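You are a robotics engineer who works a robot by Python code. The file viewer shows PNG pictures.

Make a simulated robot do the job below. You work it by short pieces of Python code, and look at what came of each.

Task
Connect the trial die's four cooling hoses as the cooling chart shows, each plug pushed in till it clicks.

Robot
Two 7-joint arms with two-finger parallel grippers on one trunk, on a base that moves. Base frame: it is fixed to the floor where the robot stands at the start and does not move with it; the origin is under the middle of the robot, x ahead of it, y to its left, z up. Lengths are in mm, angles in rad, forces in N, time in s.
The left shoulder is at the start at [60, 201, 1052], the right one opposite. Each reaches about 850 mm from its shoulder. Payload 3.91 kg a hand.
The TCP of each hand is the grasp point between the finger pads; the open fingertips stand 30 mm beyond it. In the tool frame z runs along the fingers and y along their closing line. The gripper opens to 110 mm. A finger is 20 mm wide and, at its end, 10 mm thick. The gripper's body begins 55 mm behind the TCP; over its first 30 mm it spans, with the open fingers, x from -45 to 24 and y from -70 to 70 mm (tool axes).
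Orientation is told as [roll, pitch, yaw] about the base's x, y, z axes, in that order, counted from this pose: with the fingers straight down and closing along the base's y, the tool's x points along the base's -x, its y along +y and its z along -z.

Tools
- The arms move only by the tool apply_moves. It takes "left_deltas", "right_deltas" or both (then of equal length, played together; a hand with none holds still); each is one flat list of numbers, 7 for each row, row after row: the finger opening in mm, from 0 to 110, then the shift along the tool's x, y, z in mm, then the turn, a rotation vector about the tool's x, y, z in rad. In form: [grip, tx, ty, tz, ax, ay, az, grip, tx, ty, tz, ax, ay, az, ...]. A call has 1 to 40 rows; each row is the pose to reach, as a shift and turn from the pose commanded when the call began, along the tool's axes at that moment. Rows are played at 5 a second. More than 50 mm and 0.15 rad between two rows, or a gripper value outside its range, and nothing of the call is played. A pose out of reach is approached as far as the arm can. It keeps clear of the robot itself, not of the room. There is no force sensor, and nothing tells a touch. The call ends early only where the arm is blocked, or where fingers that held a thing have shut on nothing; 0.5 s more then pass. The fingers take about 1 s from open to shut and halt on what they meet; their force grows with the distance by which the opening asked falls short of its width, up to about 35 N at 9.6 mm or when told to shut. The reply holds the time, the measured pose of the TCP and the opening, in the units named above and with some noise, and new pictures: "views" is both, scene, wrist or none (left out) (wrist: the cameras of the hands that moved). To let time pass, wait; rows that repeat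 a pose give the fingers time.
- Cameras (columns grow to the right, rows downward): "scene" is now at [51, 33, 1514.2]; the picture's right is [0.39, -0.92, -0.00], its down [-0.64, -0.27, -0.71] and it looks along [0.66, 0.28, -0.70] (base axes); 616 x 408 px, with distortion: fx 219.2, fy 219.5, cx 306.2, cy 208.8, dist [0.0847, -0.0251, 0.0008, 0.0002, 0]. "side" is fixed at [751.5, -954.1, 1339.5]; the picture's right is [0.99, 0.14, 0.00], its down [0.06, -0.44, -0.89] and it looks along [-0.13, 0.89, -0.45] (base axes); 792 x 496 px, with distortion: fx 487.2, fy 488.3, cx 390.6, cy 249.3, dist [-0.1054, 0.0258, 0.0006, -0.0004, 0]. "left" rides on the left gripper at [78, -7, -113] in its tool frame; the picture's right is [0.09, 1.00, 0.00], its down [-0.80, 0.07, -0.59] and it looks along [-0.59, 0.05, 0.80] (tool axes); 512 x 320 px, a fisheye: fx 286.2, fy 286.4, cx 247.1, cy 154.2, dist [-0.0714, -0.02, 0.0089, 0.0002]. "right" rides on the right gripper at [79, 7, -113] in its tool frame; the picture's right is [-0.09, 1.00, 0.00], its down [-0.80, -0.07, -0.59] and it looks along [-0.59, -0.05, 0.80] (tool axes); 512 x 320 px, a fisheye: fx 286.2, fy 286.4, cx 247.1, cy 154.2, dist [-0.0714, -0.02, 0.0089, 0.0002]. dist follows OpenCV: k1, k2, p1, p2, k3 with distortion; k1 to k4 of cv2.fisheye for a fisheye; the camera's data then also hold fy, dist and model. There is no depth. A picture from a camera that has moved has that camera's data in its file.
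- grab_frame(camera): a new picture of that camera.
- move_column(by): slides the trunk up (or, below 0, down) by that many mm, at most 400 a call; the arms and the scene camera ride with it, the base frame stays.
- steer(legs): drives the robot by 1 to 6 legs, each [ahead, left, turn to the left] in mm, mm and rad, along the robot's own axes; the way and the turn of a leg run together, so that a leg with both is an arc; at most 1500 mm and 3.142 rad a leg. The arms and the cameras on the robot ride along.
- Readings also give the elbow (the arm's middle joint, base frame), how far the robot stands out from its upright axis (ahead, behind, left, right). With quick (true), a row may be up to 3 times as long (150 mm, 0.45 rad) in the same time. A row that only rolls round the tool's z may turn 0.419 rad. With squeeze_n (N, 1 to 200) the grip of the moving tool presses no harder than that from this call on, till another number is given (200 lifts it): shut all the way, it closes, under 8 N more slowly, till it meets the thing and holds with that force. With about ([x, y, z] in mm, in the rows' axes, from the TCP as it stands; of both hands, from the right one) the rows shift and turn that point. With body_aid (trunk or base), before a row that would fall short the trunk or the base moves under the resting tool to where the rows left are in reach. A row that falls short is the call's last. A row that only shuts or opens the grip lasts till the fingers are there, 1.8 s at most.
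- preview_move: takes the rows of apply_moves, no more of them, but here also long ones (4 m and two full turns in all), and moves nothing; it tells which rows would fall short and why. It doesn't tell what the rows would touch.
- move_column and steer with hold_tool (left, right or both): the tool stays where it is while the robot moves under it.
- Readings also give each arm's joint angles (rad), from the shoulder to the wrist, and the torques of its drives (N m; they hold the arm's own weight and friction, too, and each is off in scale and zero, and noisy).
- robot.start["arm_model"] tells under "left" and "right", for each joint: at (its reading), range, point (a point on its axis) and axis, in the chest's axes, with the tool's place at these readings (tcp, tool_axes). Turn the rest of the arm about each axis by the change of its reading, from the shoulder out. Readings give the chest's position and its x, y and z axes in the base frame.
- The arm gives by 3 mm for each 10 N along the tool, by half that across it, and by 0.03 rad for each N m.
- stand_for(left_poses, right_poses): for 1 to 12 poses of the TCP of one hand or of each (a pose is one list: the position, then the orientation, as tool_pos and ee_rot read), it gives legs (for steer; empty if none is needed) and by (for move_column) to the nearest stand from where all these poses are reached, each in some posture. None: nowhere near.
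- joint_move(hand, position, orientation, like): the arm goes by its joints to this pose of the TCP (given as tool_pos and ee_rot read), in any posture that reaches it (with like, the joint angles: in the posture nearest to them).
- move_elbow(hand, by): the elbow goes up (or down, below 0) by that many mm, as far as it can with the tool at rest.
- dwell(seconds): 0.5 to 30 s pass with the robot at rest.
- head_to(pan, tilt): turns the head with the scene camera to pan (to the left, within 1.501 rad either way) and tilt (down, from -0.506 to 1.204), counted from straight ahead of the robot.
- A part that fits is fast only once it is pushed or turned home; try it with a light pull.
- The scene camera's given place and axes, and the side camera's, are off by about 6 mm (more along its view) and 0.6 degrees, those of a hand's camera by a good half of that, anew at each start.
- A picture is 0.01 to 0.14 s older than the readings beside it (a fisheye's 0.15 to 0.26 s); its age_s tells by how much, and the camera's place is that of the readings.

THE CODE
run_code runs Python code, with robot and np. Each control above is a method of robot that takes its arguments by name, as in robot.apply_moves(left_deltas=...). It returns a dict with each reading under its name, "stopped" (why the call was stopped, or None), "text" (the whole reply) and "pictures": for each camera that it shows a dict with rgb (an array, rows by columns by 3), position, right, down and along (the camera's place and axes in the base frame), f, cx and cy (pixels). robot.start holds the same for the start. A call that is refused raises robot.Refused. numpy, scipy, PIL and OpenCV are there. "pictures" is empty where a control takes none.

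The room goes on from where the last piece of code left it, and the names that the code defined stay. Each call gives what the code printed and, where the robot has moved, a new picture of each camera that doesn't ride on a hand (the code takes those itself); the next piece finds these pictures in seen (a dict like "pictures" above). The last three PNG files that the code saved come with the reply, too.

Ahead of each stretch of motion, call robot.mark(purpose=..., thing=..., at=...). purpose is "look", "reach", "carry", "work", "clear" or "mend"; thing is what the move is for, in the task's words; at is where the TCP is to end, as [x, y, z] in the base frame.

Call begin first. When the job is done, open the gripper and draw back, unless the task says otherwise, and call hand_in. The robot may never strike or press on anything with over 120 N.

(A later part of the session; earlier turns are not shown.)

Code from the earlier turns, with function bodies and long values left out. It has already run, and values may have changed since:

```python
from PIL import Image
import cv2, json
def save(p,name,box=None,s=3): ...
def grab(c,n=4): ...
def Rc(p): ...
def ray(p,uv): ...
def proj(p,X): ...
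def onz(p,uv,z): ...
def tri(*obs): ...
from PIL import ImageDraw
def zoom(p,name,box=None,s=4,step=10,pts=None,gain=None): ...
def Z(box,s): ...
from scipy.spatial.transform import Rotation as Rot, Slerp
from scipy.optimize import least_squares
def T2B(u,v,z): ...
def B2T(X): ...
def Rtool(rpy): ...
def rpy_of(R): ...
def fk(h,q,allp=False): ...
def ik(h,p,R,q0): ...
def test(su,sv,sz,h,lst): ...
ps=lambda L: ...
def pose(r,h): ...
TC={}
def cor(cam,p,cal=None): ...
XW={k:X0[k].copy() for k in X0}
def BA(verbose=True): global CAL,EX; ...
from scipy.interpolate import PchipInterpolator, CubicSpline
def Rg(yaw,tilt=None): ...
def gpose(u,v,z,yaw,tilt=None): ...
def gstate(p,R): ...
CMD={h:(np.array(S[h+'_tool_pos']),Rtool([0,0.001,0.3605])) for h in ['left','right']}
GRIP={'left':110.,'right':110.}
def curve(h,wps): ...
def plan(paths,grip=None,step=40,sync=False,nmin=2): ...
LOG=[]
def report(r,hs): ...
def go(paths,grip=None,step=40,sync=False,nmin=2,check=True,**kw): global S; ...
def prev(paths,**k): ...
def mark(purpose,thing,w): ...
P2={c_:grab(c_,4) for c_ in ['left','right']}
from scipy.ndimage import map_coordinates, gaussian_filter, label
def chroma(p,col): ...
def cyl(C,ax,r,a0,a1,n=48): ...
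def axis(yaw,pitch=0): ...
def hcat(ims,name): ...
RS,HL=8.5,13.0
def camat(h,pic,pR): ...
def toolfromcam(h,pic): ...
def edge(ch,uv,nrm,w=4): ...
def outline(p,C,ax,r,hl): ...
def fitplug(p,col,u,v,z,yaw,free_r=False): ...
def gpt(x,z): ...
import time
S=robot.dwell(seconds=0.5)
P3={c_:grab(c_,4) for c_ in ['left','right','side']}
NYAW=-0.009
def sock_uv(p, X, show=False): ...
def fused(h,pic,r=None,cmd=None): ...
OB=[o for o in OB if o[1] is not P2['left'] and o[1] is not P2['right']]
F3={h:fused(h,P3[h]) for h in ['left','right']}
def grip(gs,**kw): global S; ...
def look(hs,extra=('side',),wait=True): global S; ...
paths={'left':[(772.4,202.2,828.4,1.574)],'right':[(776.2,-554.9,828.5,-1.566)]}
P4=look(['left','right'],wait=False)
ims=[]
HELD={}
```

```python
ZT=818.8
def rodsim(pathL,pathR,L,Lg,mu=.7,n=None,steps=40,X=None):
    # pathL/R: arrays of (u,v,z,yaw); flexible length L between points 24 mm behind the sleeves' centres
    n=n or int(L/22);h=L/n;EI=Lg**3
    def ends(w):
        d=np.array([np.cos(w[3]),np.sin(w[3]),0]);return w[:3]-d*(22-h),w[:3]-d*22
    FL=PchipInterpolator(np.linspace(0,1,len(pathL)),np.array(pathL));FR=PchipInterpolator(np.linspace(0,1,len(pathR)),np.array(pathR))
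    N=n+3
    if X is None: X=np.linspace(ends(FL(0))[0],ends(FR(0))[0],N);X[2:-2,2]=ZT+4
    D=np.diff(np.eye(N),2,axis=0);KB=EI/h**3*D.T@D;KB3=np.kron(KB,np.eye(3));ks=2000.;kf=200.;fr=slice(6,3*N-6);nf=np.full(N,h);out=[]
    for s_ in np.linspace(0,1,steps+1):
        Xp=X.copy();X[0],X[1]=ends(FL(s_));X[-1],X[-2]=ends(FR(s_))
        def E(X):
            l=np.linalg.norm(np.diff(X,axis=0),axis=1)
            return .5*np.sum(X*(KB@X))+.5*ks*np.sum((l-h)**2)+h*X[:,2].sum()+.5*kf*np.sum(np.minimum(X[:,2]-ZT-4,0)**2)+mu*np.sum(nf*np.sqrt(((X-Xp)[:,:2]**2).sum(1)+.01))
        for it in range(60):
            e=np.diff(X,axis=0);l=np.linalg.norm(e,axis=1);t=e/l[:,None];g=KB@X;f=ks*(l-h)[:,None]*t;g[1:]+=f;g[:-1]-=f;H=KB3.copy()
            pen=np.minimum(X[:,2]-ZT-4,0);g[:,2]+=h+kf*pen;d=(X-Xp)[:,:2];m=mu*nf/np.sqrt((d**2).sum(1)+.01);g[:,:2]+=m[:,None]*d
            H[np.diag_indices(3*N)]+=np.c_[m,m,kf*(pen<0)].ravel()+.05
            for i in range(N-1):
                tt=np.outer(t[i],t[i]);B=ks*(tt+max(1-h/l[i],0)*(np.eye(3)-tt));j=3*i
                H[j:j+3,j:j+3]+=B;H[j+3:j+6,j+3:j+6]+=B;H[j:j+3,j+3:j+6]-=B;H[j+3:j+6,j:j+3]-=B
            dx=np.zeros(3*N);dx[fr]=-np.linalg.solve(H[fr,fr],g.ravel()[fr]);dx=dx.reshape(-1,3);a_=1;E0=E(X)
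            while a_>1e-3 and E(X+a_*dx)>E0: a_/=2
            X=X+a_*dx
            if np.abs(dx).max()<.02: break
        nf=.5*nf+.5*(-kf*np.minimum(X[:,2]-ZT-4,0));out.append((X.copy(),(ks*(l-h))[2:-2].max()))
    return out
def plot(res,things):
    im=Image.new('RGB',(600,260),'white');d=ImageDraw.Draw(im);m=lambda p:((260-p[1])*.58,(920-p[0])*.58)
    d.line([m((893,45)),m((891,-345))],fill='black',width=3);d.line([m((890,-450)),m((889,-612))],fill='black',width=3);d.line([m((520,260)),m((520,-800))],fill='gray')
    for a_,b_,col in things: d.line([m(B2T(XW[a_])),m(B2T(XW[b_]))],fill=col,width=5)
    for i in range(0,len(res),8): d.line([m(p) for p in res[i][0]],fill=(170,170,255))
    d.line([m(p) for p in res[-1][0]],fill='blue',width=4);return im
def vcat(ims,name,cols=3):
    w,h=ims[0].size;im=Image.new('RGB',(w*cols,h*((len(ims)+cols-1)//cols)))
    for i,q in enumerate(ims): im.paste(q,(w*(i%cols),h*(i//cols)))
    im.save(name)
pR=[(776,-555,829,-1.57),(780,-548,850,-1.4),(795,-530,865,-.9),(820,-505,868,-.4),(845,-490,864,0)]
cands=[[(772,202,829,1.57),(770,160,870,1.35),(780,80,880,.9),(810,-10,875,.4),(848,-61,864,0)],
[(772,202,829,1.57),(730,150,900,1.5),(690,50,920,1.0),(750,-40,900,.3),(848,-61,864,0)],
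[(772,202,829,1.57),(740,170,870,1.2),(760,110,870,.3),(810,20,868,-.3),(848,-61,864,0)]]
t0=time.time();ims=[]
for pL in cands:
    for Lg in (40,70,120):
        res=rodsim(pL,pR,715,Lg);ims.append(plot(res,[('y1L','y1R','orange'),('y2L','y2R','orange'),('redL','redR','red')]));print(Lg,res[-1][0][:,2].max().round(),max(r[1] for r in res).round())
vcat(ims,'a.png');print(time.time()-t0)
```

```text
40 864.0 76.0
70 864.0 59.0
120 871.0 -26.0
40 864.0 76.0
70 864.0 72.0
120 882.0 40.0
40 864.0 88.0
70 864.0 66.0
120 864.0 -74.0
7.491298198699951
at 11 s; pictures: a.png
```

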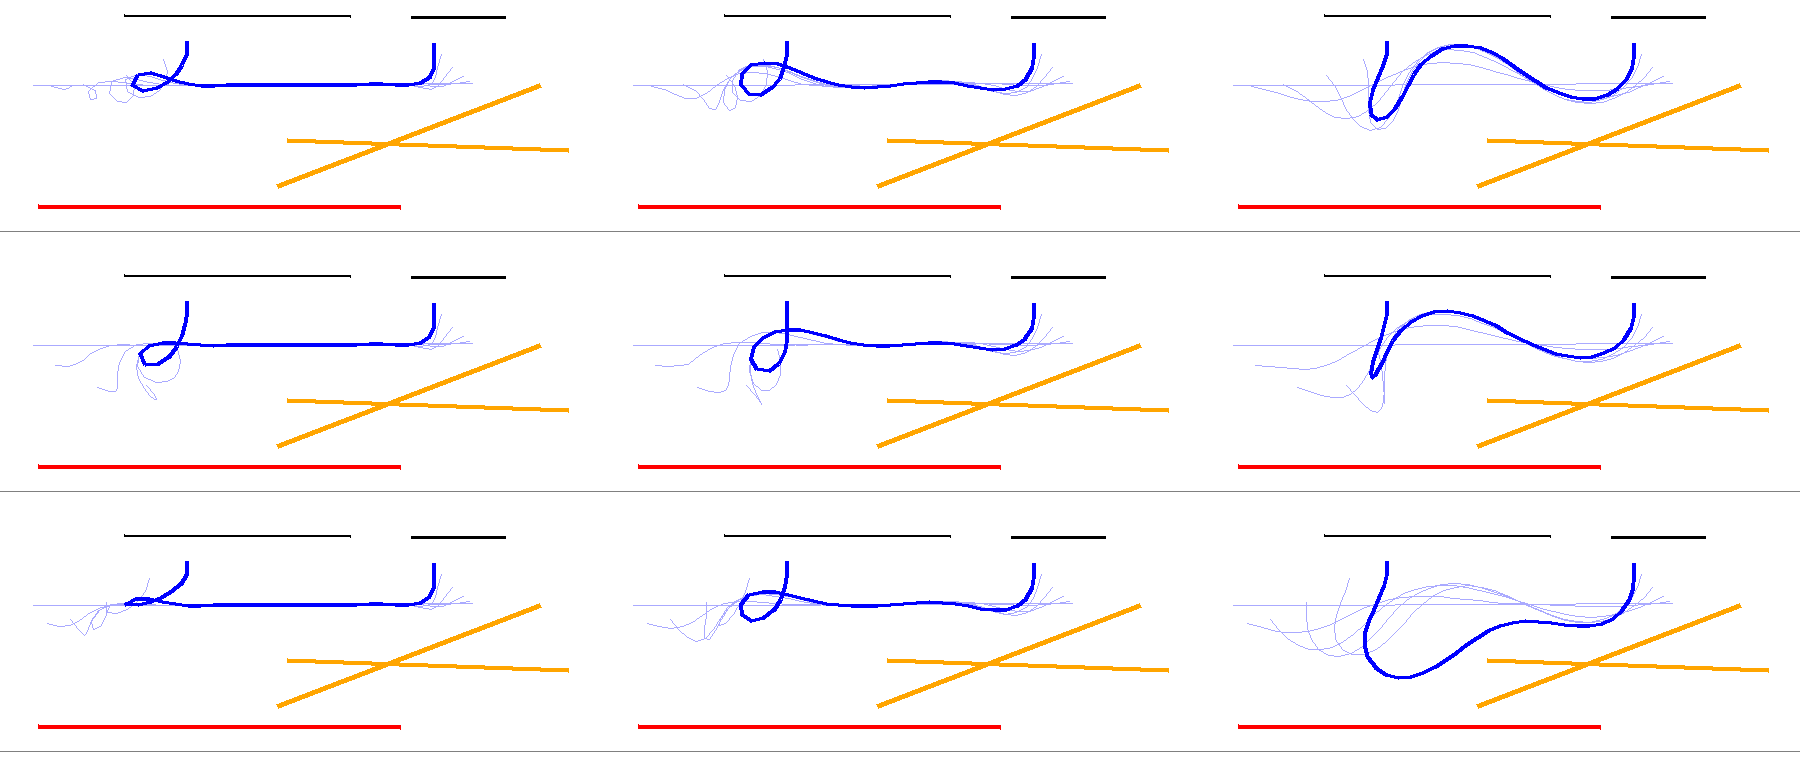

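```python
cands=[[(772,202,829,1.57),(690,185,845,1.5),(690,130,848,.7),(740,70,850,.1),(800,0,856,-.2),(848,-61,864,0)],
[(772,202,829,1.57),(720,190,845,1.2),(740,135,848,.3),(785,70,850,-.1),(825,0,856,-.2),(848,-61,864,0)],
[(772,202,829,1.57),(665,175,860,1.6),(665,110,855,.9),(715,45,850,.2),(785,-20,856,-.1),(848,-61,864,0)]]
ims=[]
for pL in cands:
    for Lg in (40,70,120):
        res=rodsim(pL,pR,715,Lg);ims.append(plot(res,[('y1L','y1R','orange'),('y2L','y2R','orange'),('redL','redR','red')]));print(Lg,res[-1][0][:,2].max().round(),max(r[1] for r in res).round())
vcat(ims,'a.png')
```

```text
40 864.0 321.0
70 864.0 243.0
120 864.0 93.0
40 864.0 258.0
70 864.0 174.0
120 864.0 33.0
40 864.0 355.0
70 864.0 280.0
120 864.0 116.0
at 11 s; pictures: a.png
```

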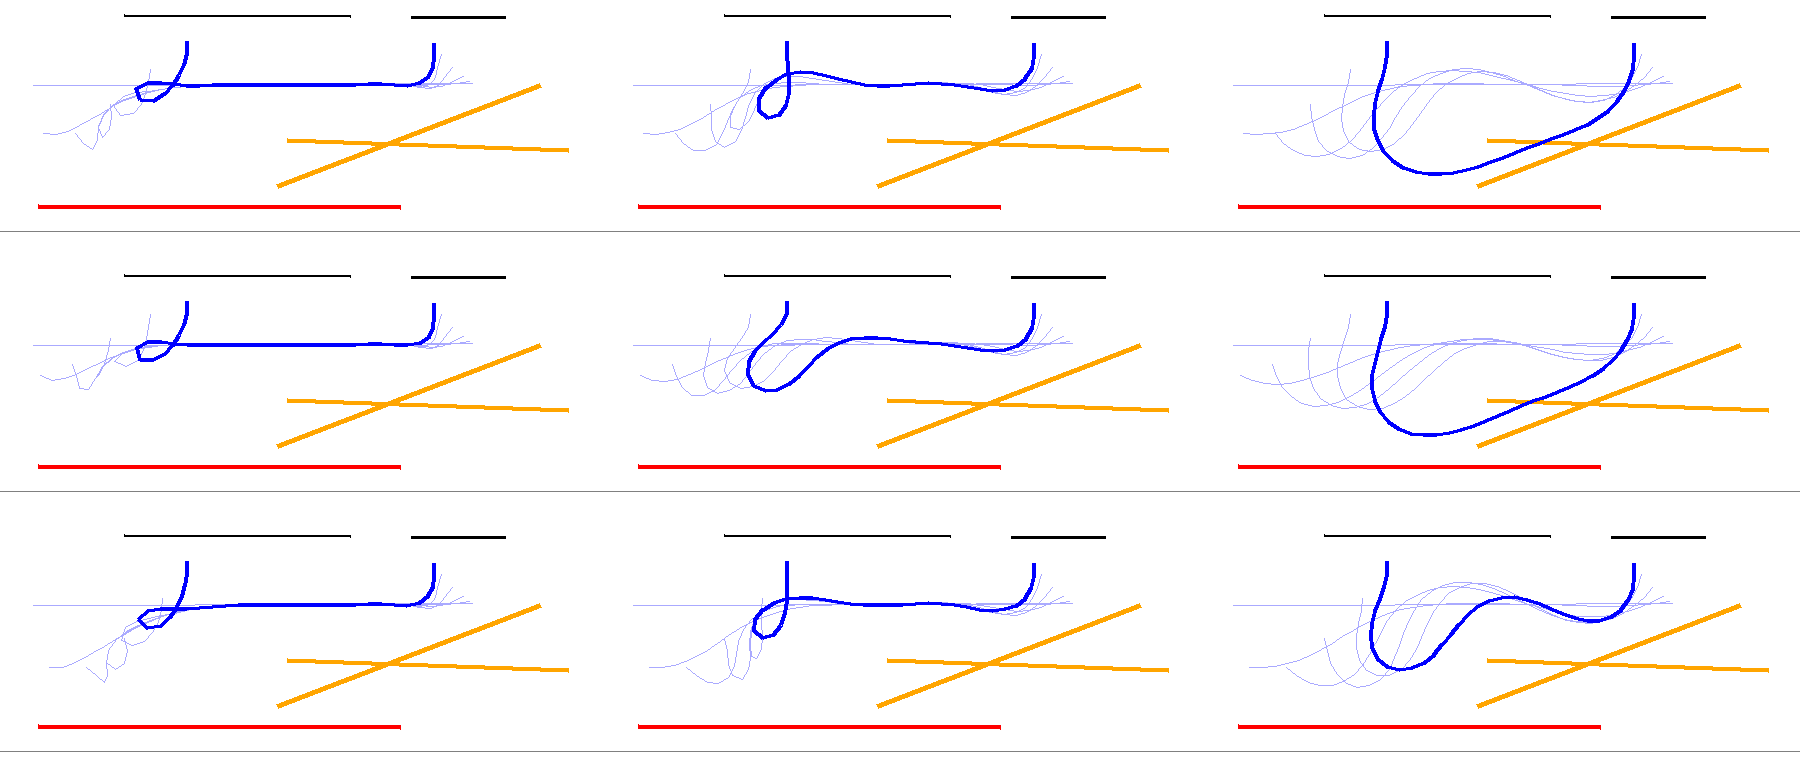

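```python
paths={'left':[(755,196,843,1.45),(722,182,847,1.1),(740,135,848,.3)],'right':[(780,-548,850,-1.4),(795,-530,865,-.9),(820,-505,868,-.4),(845,-489.3,864,NYAW)]}
mark('carry','blue hose plug to FLOW',paths['right'][-1])
go(paths,step=35)
P5=look(['left','right'],extra=('side','scene'))
zoom(P5['scene'],'a.png',(145,145,465,295),5,10,gain=1.4)
zoom(P5['right'],'b.png',(130,20,370,210),5,10,pts=[proj(cor('right',P5['right']),XW['FLOW'])])
zoom(P5['side'],'c.png',(340,150,640,370),5,10)
```

```text
rows 14
t 14.7 stopped None
left meas [739.34  134.637 846.873   0.299   0.151] roll -0.002 cmd [740.   135.   848.     0.3    0.15] gap 16.7 
  q [0.374, 0.522, 0.002, 1.817, -0.571, 0.588, 0.344] tq [-4.43, -15.72, 2.54, -2.91, -0.32, -0.24, -0.07]
right meas [ 842.202 -492.413  862.552   -0.007    0.145] roll 0.001 cmd [ 845.    -489.3    864.      -0.009    0.15 ] gap 16.2 
  q [0.394, 0.791, 0.483, 1.511, -0.894, 0.923, 0.483] tq [-5.28, -16.72, 4.36, -4.23, -0.2, -0.1, -0.08]
chest [346.2, -124.5, 1052.2]
t 15.3 stopped None
left meas [739.516 134.747 846.973   0.3     0.151] roll -0.004 cmd [740.   135.   848.     0.3    0.15] gap 16.7 
  q [0.374, 0.522, 0.002, 1.817, -0.571, 0.586, 0.344] tq [-4.59, -15.17, 2.19, -2.97, -0.3, -0.18, -0.05]
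right meas [ 842.084 -492.156  862.652   -0.007    0.145] roll 0.001 cmd [ 845.    -489.3    864.      -0.009    0.15 ] gap 16.2 
  q [0.394, 0.791, 0.483, 1.511, -0.894, 0.923, 0.485] tq [-5.3, -16.67, 4.16, -4.04, -0.16, -0.08, -0.07]
chest [346.2, -124.5, 1052.3]
at 19 s; pictures: scene, side, a.png, b.png, c.png
```

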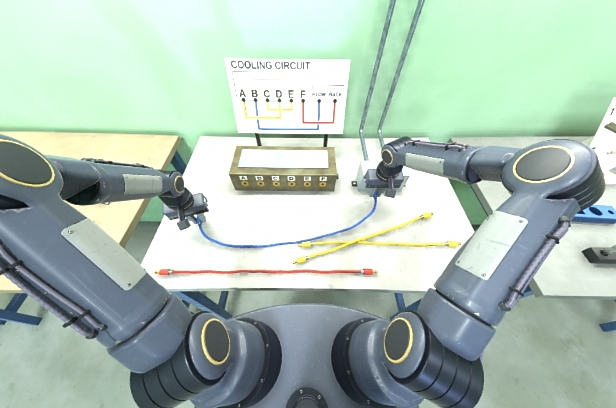

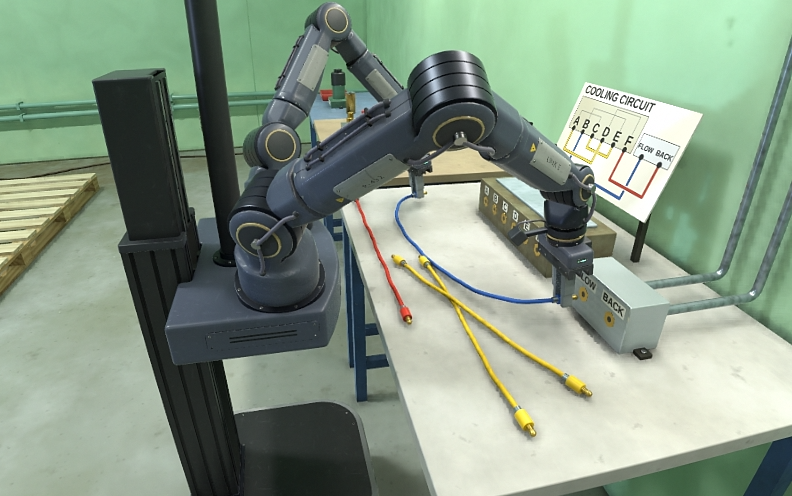

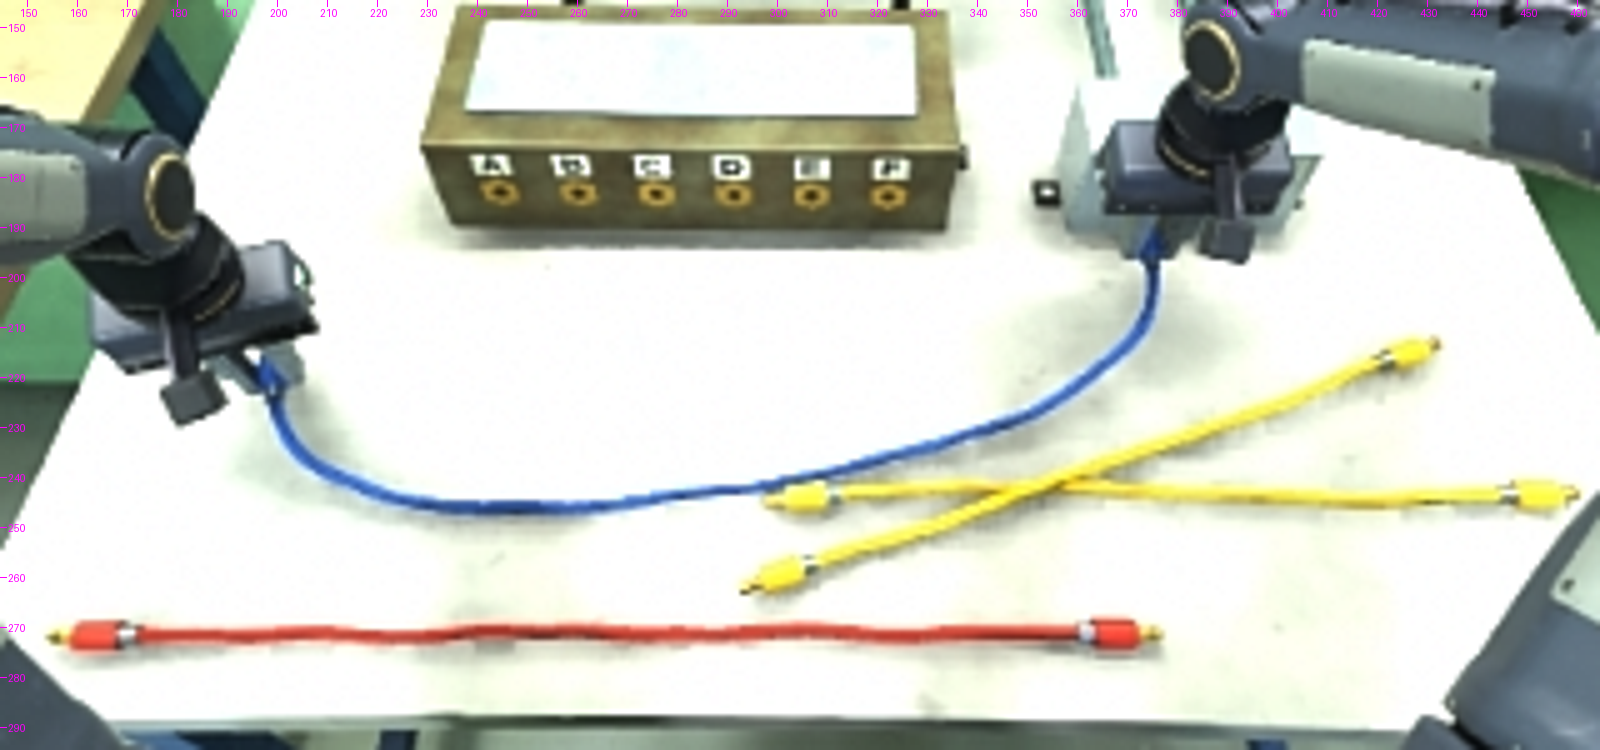

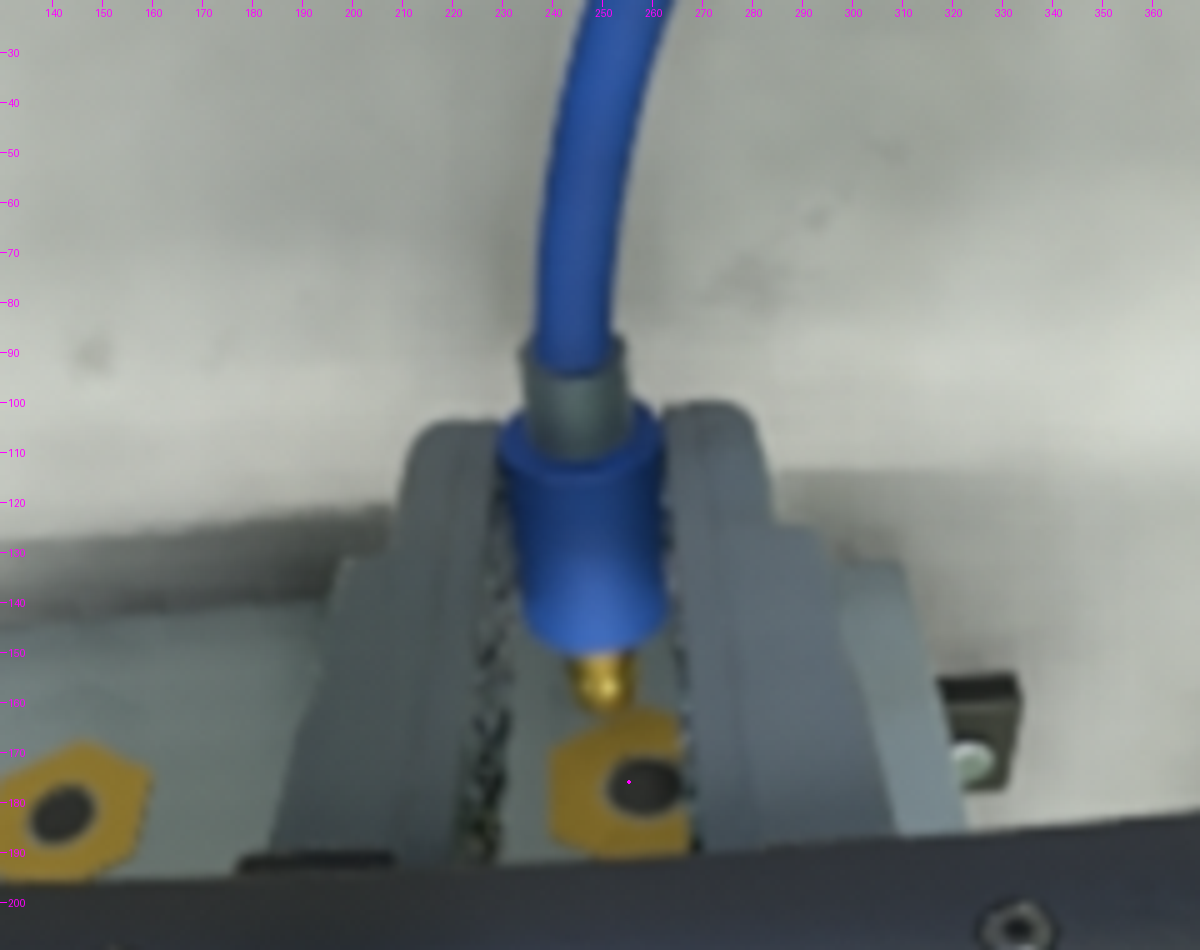

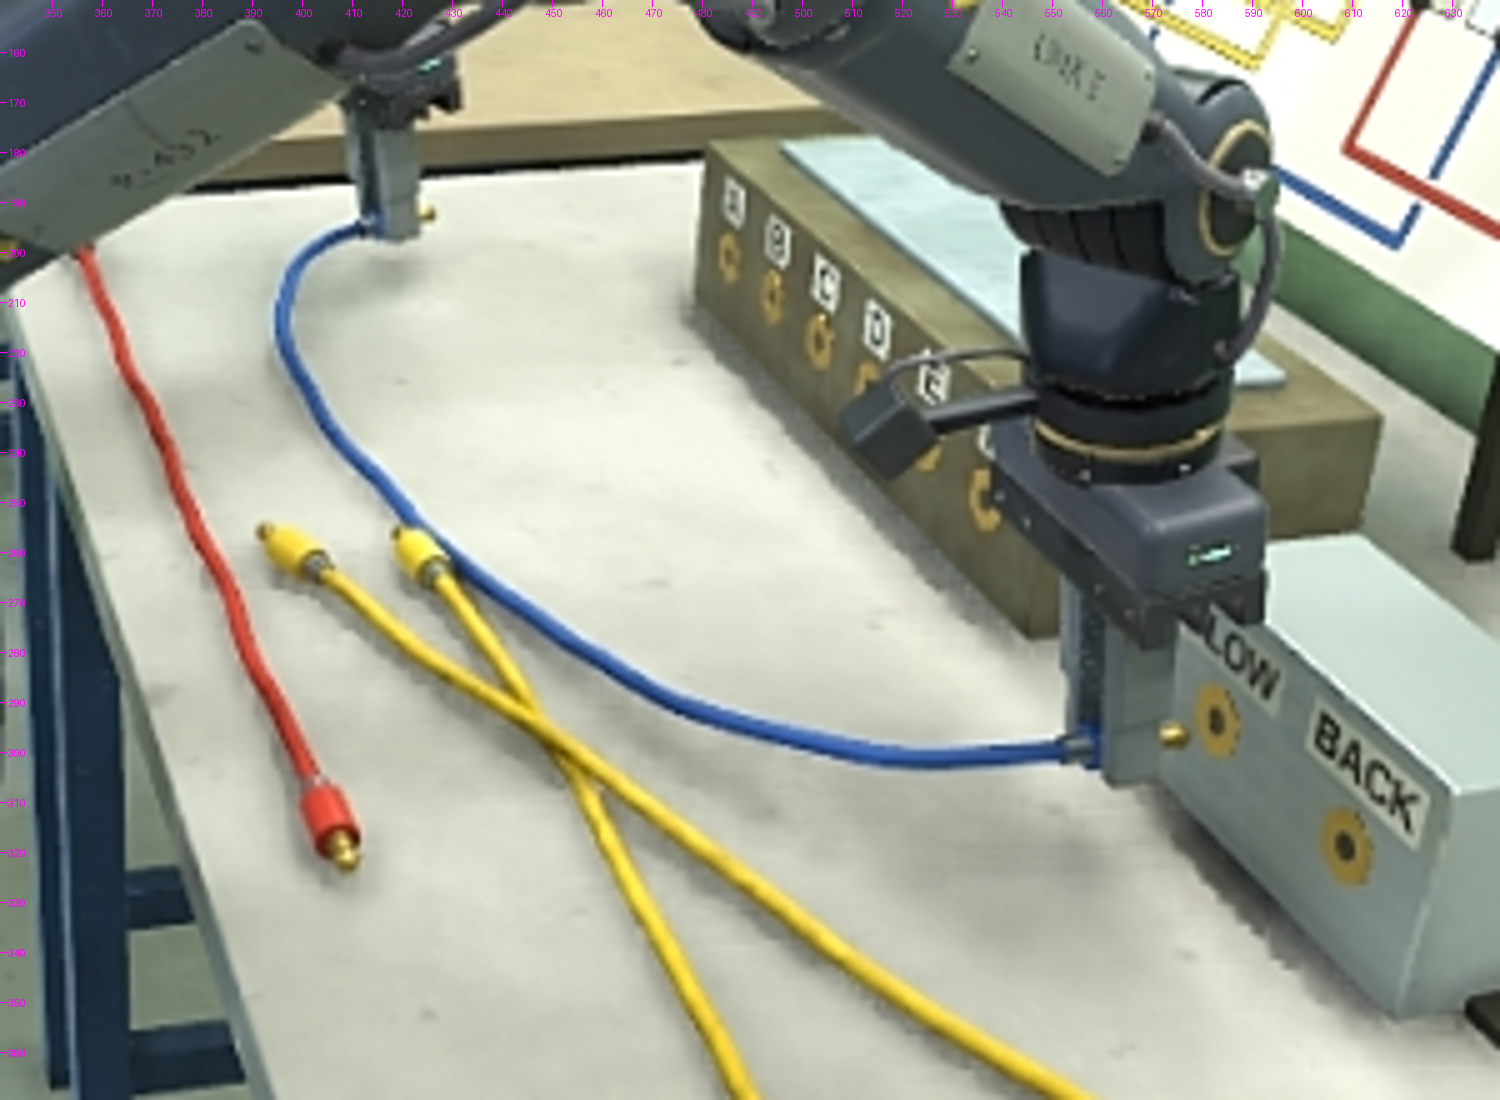

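```python
P5=look(['left','right'],extra=('side','scene'),wait=False)
BALL=24.5
for h in HELD: HELD[h]=(HELD[h][0]*[1,0,1],np.array([-np.cos(.1515),0,np.sin(.1515)]))
def ballpos(h,P):
    p,R=P[h]['tool'];return p+R@(HELD[h][0]+BALL*HELD[h][1])
def sph(p,X,r,n=16):
    d=X-p['position'];d/=np.linalg.norm(d);return cyl(X,d,r,0,0,n)[:n]
def view(h,P,k,name='a.png'):
    p,R=P[h]['tool'];C=p+R@HELD[h][0];ax=R@HELD[h][1];B=ballpos(h,P)
    ph=cor(h,P[h]);ps=cor('side',P['side']);u=proj(ps,XW[k]).round()
    i1=zoom(ph,None,(205,85,295,200),8,10,pts=proj(ph,np.r_[cyl(C,ax,RS,-HL,HL,20),sph(ph,B,4),cyl(XW[k],axis(NYAW),5,0,0,16)]),gain=.8)
    bx=(u[0]-38,u[1]-22,u[0]+14,u[1]+22)
    i2=zoom(ps,None,bx,18,5,pts=proj(ps,np.r_[sph(ps,B,4,12),cyl(XW[k],axis(NYAW),5,0,0,12),[C-ax*22,C-ax*13]]),gain=.8)
    hcat([i1,i2],name);print('ball',B2T(B),'sock',B2T(XW[k]),'box',bx)
    return Z((205,85),8),(lambda x,y:Z(bx,18)(x-720,y))
zh,zs=view('right',P5,'FLOW')
ims=[]
for k in ['FLOW','BACK']:
    uv,d,I=sock_uv(cor('right',P5['right']),XW[k]);print(k,uv,d);ims.append(I)
hcat(ims,'b.png');print(gstate(*toolfromcam('right',grab('right',1))))
```

```text
ball [ 870.164 -491.053  861.571] sock [ 889.779 -489.603  862.653] box (np.float64(545.0), np.float64(272.0), np.float64(597.0), np.float64(316.0))
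FLOW [259.968 176.627] (np.float64(3.006736341607177), np.float64(0.963773907425674))
BACK [141.927 182.471] (np.float64(3.0800245410758293), np.float64(1.1470451027544422))
[ 843.039 -491.102  863.237   -0.007    0.148]
at 27 s; pictures: a.png, b.png
```

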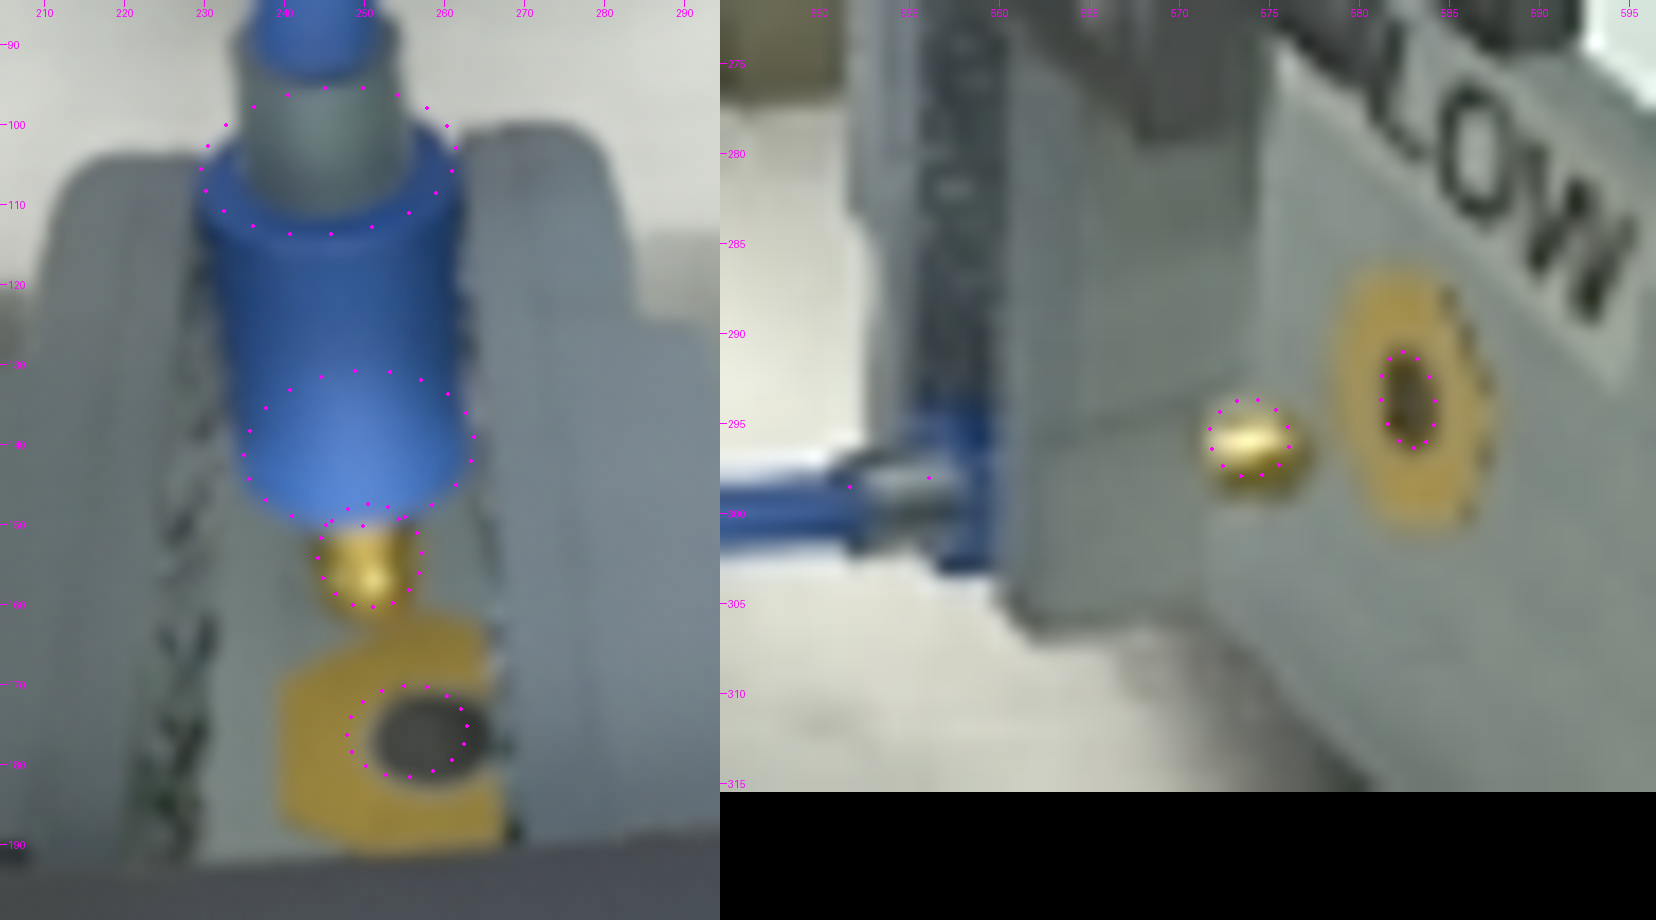

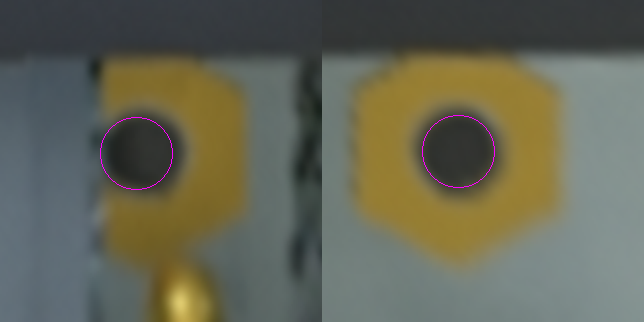

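```python
def rel(h,P,k,uvh,ball_side=None,sock_side=None):
    # hand shift (true minus believed) from the socket's pixel in the hand camera and the ball's pixel in the side camera
    ph=cor(h,P[h]);ps=cor('side',P['side']);B=ballpos(h,P)
    off=0 if sock_side is None else np.array(sock_side)-proj(ps,XW[k])
    def f(d):
        r=[(proj(ph,XW[k]-d)-uvh)/.4,d/[1.5,1.5,.8]]
        if ball_side is not None: r.append((proj(ps,B+d)+off-ball_side)/.3)
        return np.concatenate(r)
    r=least_squares(f,np.zeros(3));v=B2T(XW[k]-B-r.x);print('shift',B2T(r.x),'res',r.fun.round(1),'ball->bore',v);return v
BALL=25.3
v=rel('right',P5,'FLOW',zh(430,740),zs(1254,449),zs(1409,402))
ph=cor('right',P5['right']);ps=cor('side',P5['side'])
a1=tri((ph,zh(362,567)),(ps,zs(1254,449)));a2=tri((ph,zh(430,740)),(ps,zs(1409,402)));print(a1,a2,B2T(a2[0]-a1[0]))
```

```text
shift [-1.29  -1.741 -0.07 ] res [-0.3 -0.1 -0.4 -1.4 -0.1  0.2  0.1] ball->bore [20.105  3.197  1.155]
(array([ 988.036, -155.422,  861.098]), [0.6, 0.6]) (array([1006.097, -144.446,  861.564]), [0.5, 0.5]) [20.762  3.952  0.467]
at 27 s; pictures: none, as the robot has not moved
```

```python
def along(g,d): return (g[0]+d*np.cos(NYAW),g[1]+d*np.sin(NYAW),g[2],g[3],g[4])
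GR=gstate(*CMD['right'])+[0,3.8,0.8,0,0]
mark('work','blue hose plug into FLOW',along(GR,25))
go({'right':[along(GR,9),along(GR,25)]},step=7)
P6=look(['right']);zh,zs=view('right',P6,'FLOW')
```

```text
rows 5
t 28.5 stopped None
right meas [ 866.319 -487.716  865.342   -0.008    0.142] roll 0.0 cmd [ 869.999 -485.725  864.8     -0.009    0.15 ] gap 16.6 
  q [0.36, 0.846, 0.48, 1.401, -0.88, 0.976, 0.454] tq [-6.32, -17.23, 5.2, -4.98, -0.4, -0.97, -0.05]
chest [345.9, -124.7, 1052.3]
t 29.2 stopped None
right meas [ 866.448 -487.658  865.342   -0.008    0.142] roll 0.0 cmd [ 869.999 -485.725  864.8     -0.009    0.15 ] gap 16.6 
  q [0.36, 0.846, 0.48, 1.401, -0.88, 0.976, 0.454] tq [-6.35, -17.02, 5.2, -5.09, -0.32, -0.87, -0.13]
chest [345.9, -124.7, 1052.3]
ball [ 895.169 -487.248  863.164] sock [ 889.779 -489.603  862.653] box (np.float64(545.0), np.float64(272.0), np.float64(597.0), np.float64(316.0))
at 31 s; pictures: scene, side, a.png
```

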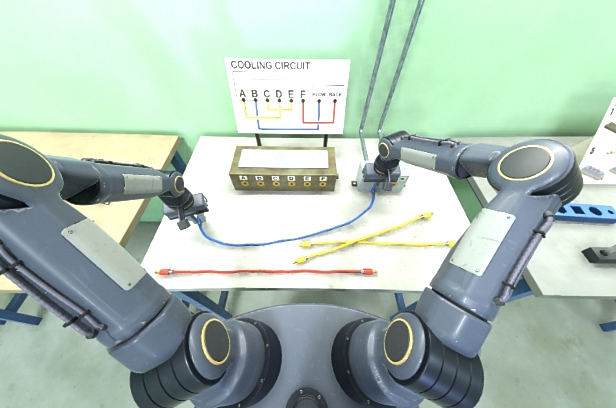

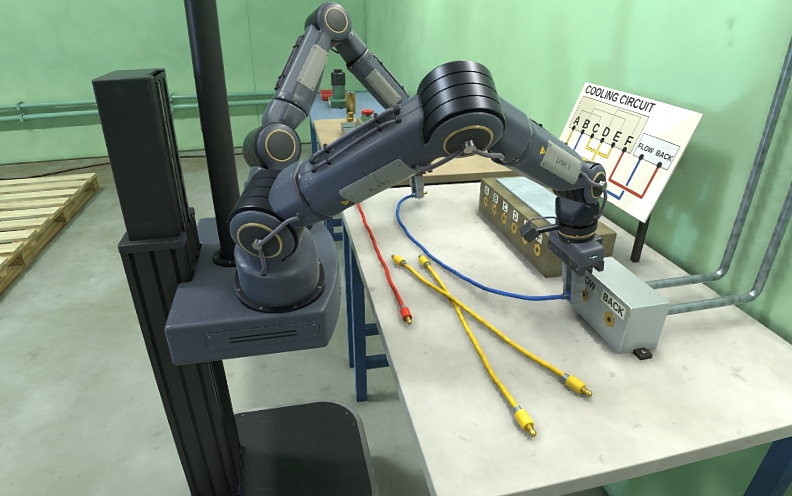

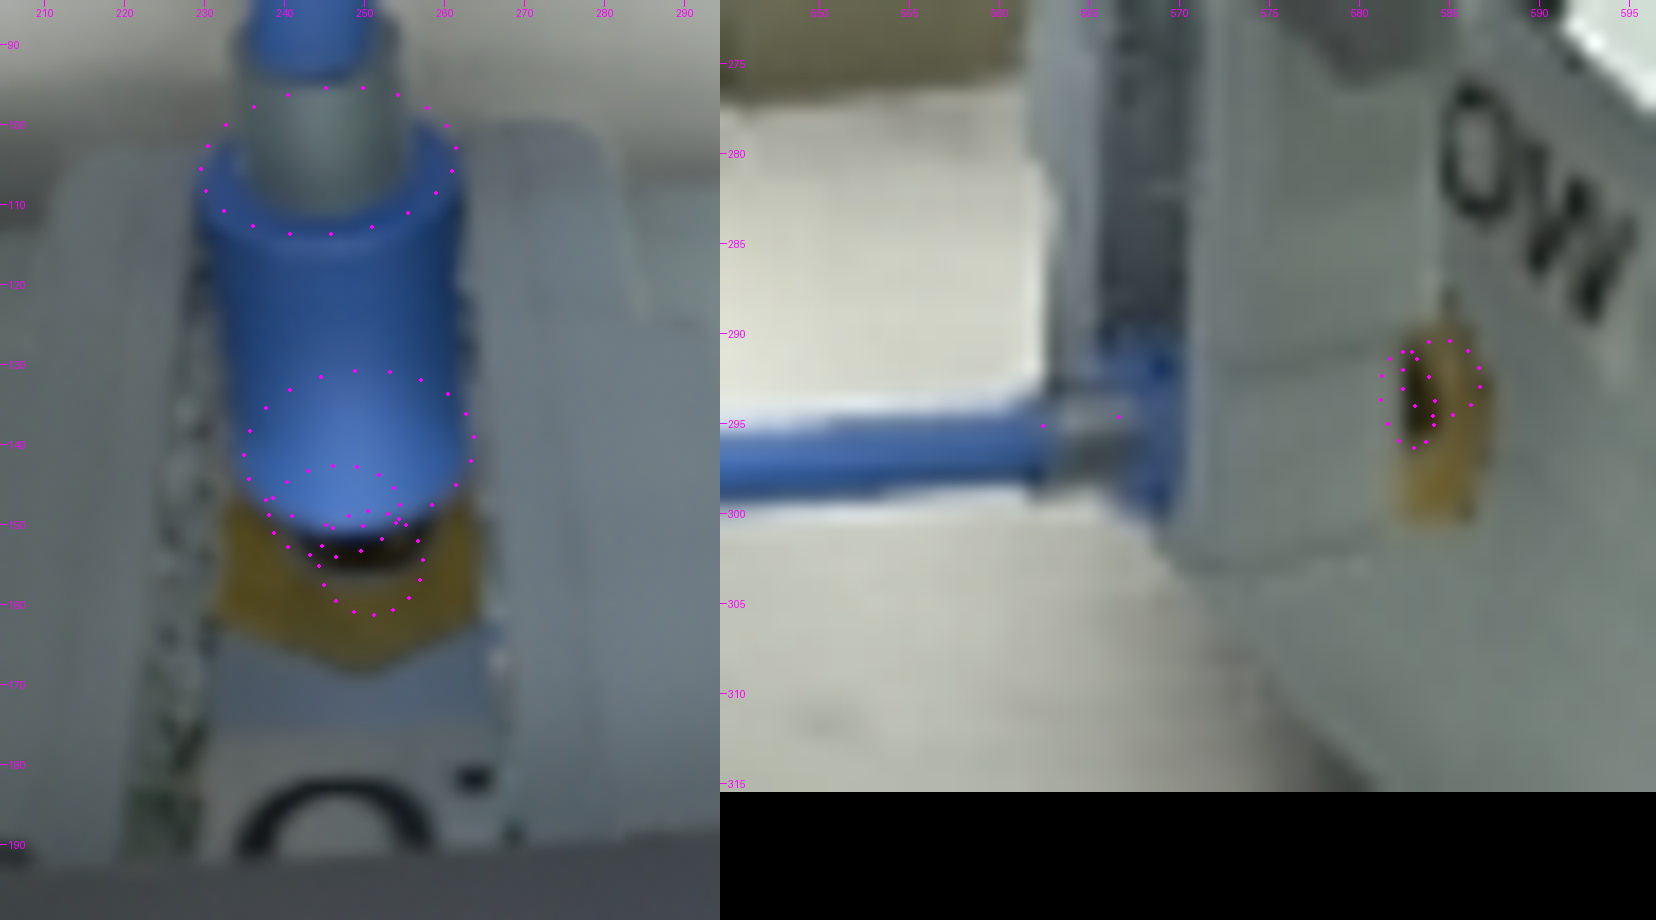

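```python
def force(h,r,r0):
    q=np.array(r[h+'_joint angles']);J=np.zeros((3,7))
    g=lambda q:(lambda p,R:p+R[:,2]*25)(*fk(h,q))
    for i in range(7):
        d=np.zeros(7);d[i]=1e-4;J[:,i]=(g(q+d)-g(q))/1e-4/1000
    w=1/np.array([.6,1.2,.6,.6,.15,.15,.15]);dt=np.array(r[h+'_joint torques'])-r0[h+'_joint torques']
    return np.linalg.lstsq(J.T*w[:,None],dt*w,rcond=None)[0].round(1)
R0_=LOG[-2][0]
mark('work','blue hose plug into FLOW',along(GR,35))
go({'right':[along(GR,35)]},step=4)
print(force('right',S,R0_))
P7=look(['right']);zh,zs=view('right',P7,'FLOW');print(force('right',S,R0_))
```

```text
rows 3
t 32.1 stopped None
right meas [ 871.253 -488.196  866.196   -0.01     0.128] roll 0.0 cmd [ 879.999 -485.815  864.8     -0.009    0.15 ] gap 16.6 
  q [0.349, 0.866, 0.48, 1.36, -0.869, 1.005, 0.436] tq [-6.8, -18.98, 6.36, -9.09, -1.19, -2.78, -0.1]
chest [346.2, -123.7, 1051.8]
[12.7  0.1  1.5]
t 32.8 stopped None
right meas [ 871.476 -488.172  866.196   -0.01     0.128] roll 0.0 cmd [ 879.999 -485.815  864.8     -0.009    0.15 ] gap 16.6 
  q [0.351, 0.867, 0.48, 1.358, -0.867, 1.007, 0.433] tq [-7.55, -19.17, 6.01, -8.96, -1.23, -2.94, -0.12]
chest [346.1, -123.7, 1051.8]
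ball [ 901.502 -487.126  863.644] sock [ 889.779 -489.603  862.653] box (np.float64(545.0), np.float64(272.0), np.float64(597.0), np.float64(316.0))
[13.4  0.4  1.1]
at 35 s; pictures: scene, side, a.png
```

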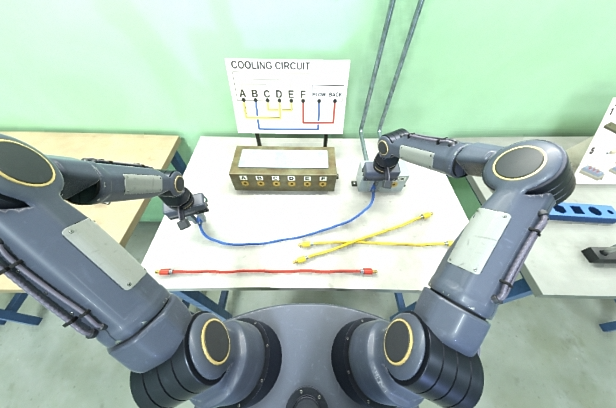

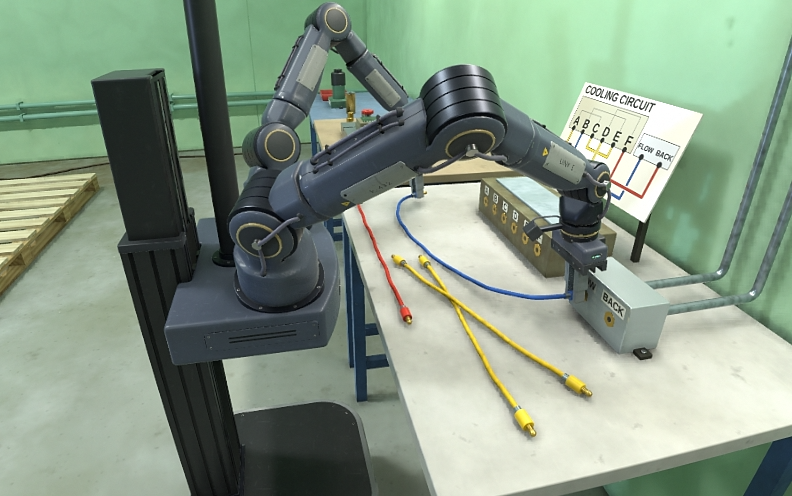

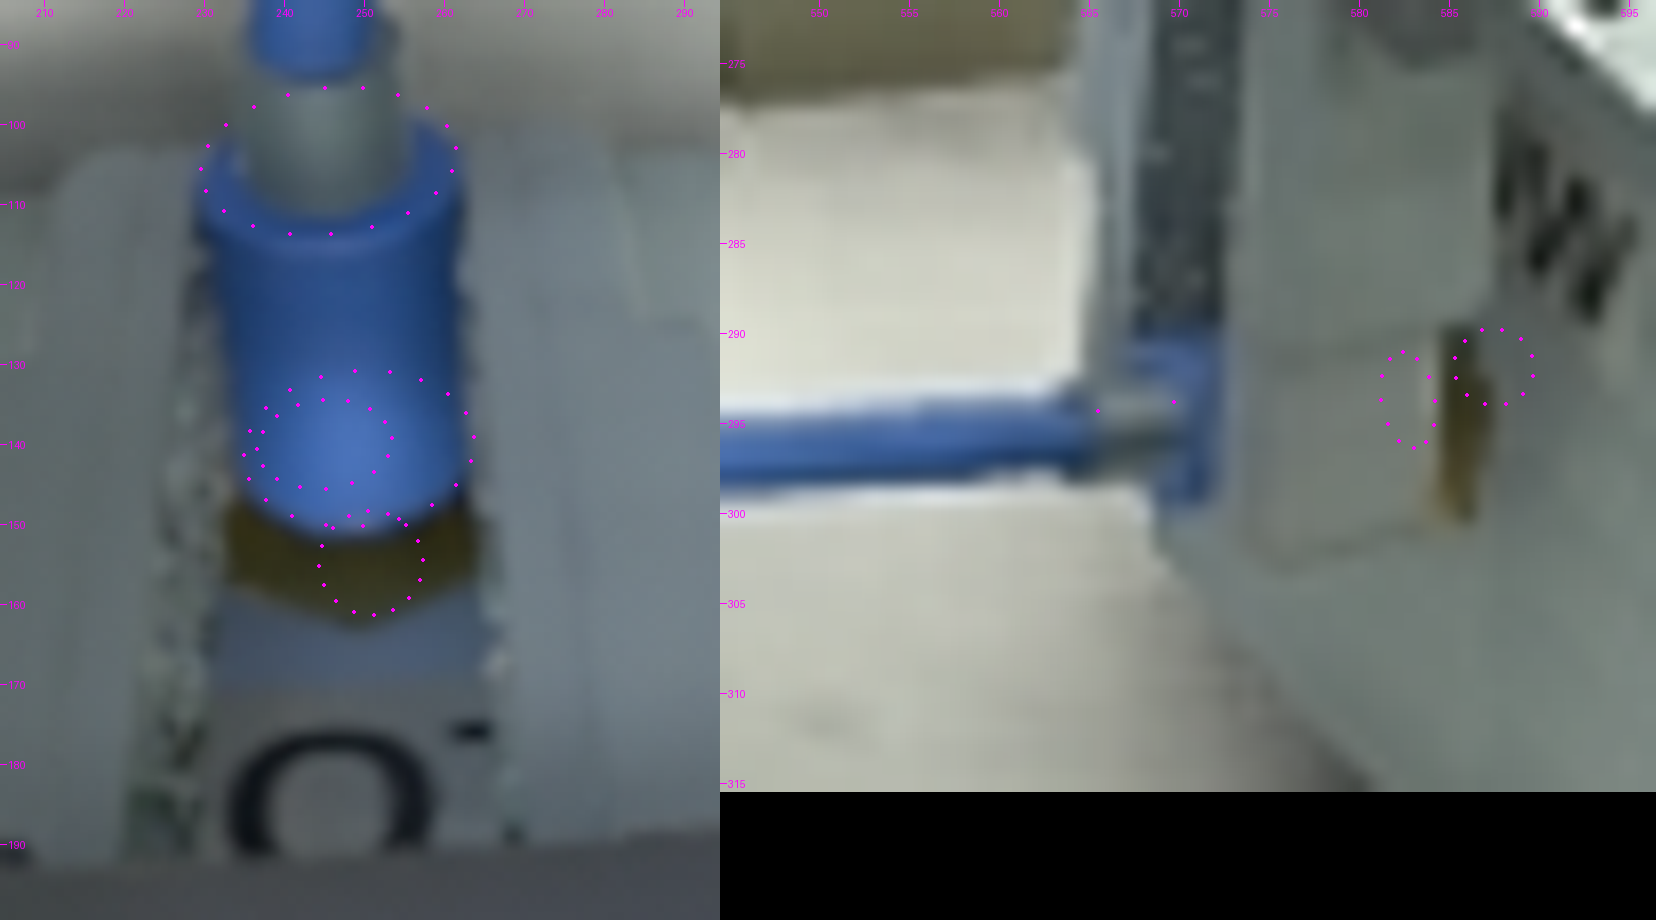

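```python
def gapmarks(h,P,name='b.png'):
    p,R=P[h]['tool'];C=p+R@HELD[h][0];ax=axis(NYAW);ph=cor(h,P[h])
    pts=proj(ph,np.array([C+ax*(HL+g)+[0,0,15] for g in (0,2,4,6,8)]));print('hex tip rows for gap 0,2,4,6,8',pts[:,1].round(1))
    return zoom(ph,name,(220,135,280,195),10,5,pts=np.r_[pts,proj(ph,cyl(C,R@HELD[h][1],RS,HL,HL,20))],gain=.6)
g=np.array(along(GR,44))+[0,0,-.5,0,.025]
mark('work','blue hose plug into FLOW',g)
go({'right':[g]},step=4)
print(force('right',S,R0_))
P8=look(['right']);zh,zs=view('right',P8,'FLOW');print(force('right',S,R0_))
hcat([gapmarks('right',P,None) for P in (P6,P7,P8)],'b.png')
```

```text
rows 3
t 35.8 stopped None
right meas [ 874.687 -488.295  864.042   -0.007    0.142] roll -0.005 cmd [ 888.998 -485.896  864.3     -0.009    0.175] gap 16.7 
  q [0.346, 0.876, 0.476, 1.346, -0.874, 0.997, 0.431] tq [-8.53, -18.8, 6.58, -12.01, -1.95, -4.9, -0.12]
chest [343.9, -125.0, 1051.1]
[23.2  0.5 -1.4]
t 36.5 stopped None
right meas [ 874.768 -488.236  864.035   -0.007    0.14 ] roll -0.005 cmd [ 888.998 -485.896  864.3     -0.009    0.175] gap 16.4 
  q [0.346, 0.878, 0.476, 1.344, -0.874, 1.0, 0.431] tq [-8.41, -19.01, 6.98, -12.09, -1.92, -4.9, -0.13]
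chest [343.9, -125.0, 1051.1]
ball [ 907.16  -487.314  862.602] sock [ 889.779 -489.603  862.653] box (np.float64(545.0), np.float64(272.0), np.float64(597.0), np.float64(316.0))
[23.1  0.6 -0.8]
hex tip rows for gap 0,2,4,6,8 [158.5 161.  163.5 165.9 168.3]
hex tip rows for gap 0,2,4,6,8 [158.5 161.  163.5 166.  168.4]
hex tip rows for gap 0,2,4,6,8 [158.6 161.  163.5 165.9 168.2]
at 38 s; pictures: scene, side, a.png, b.png
```

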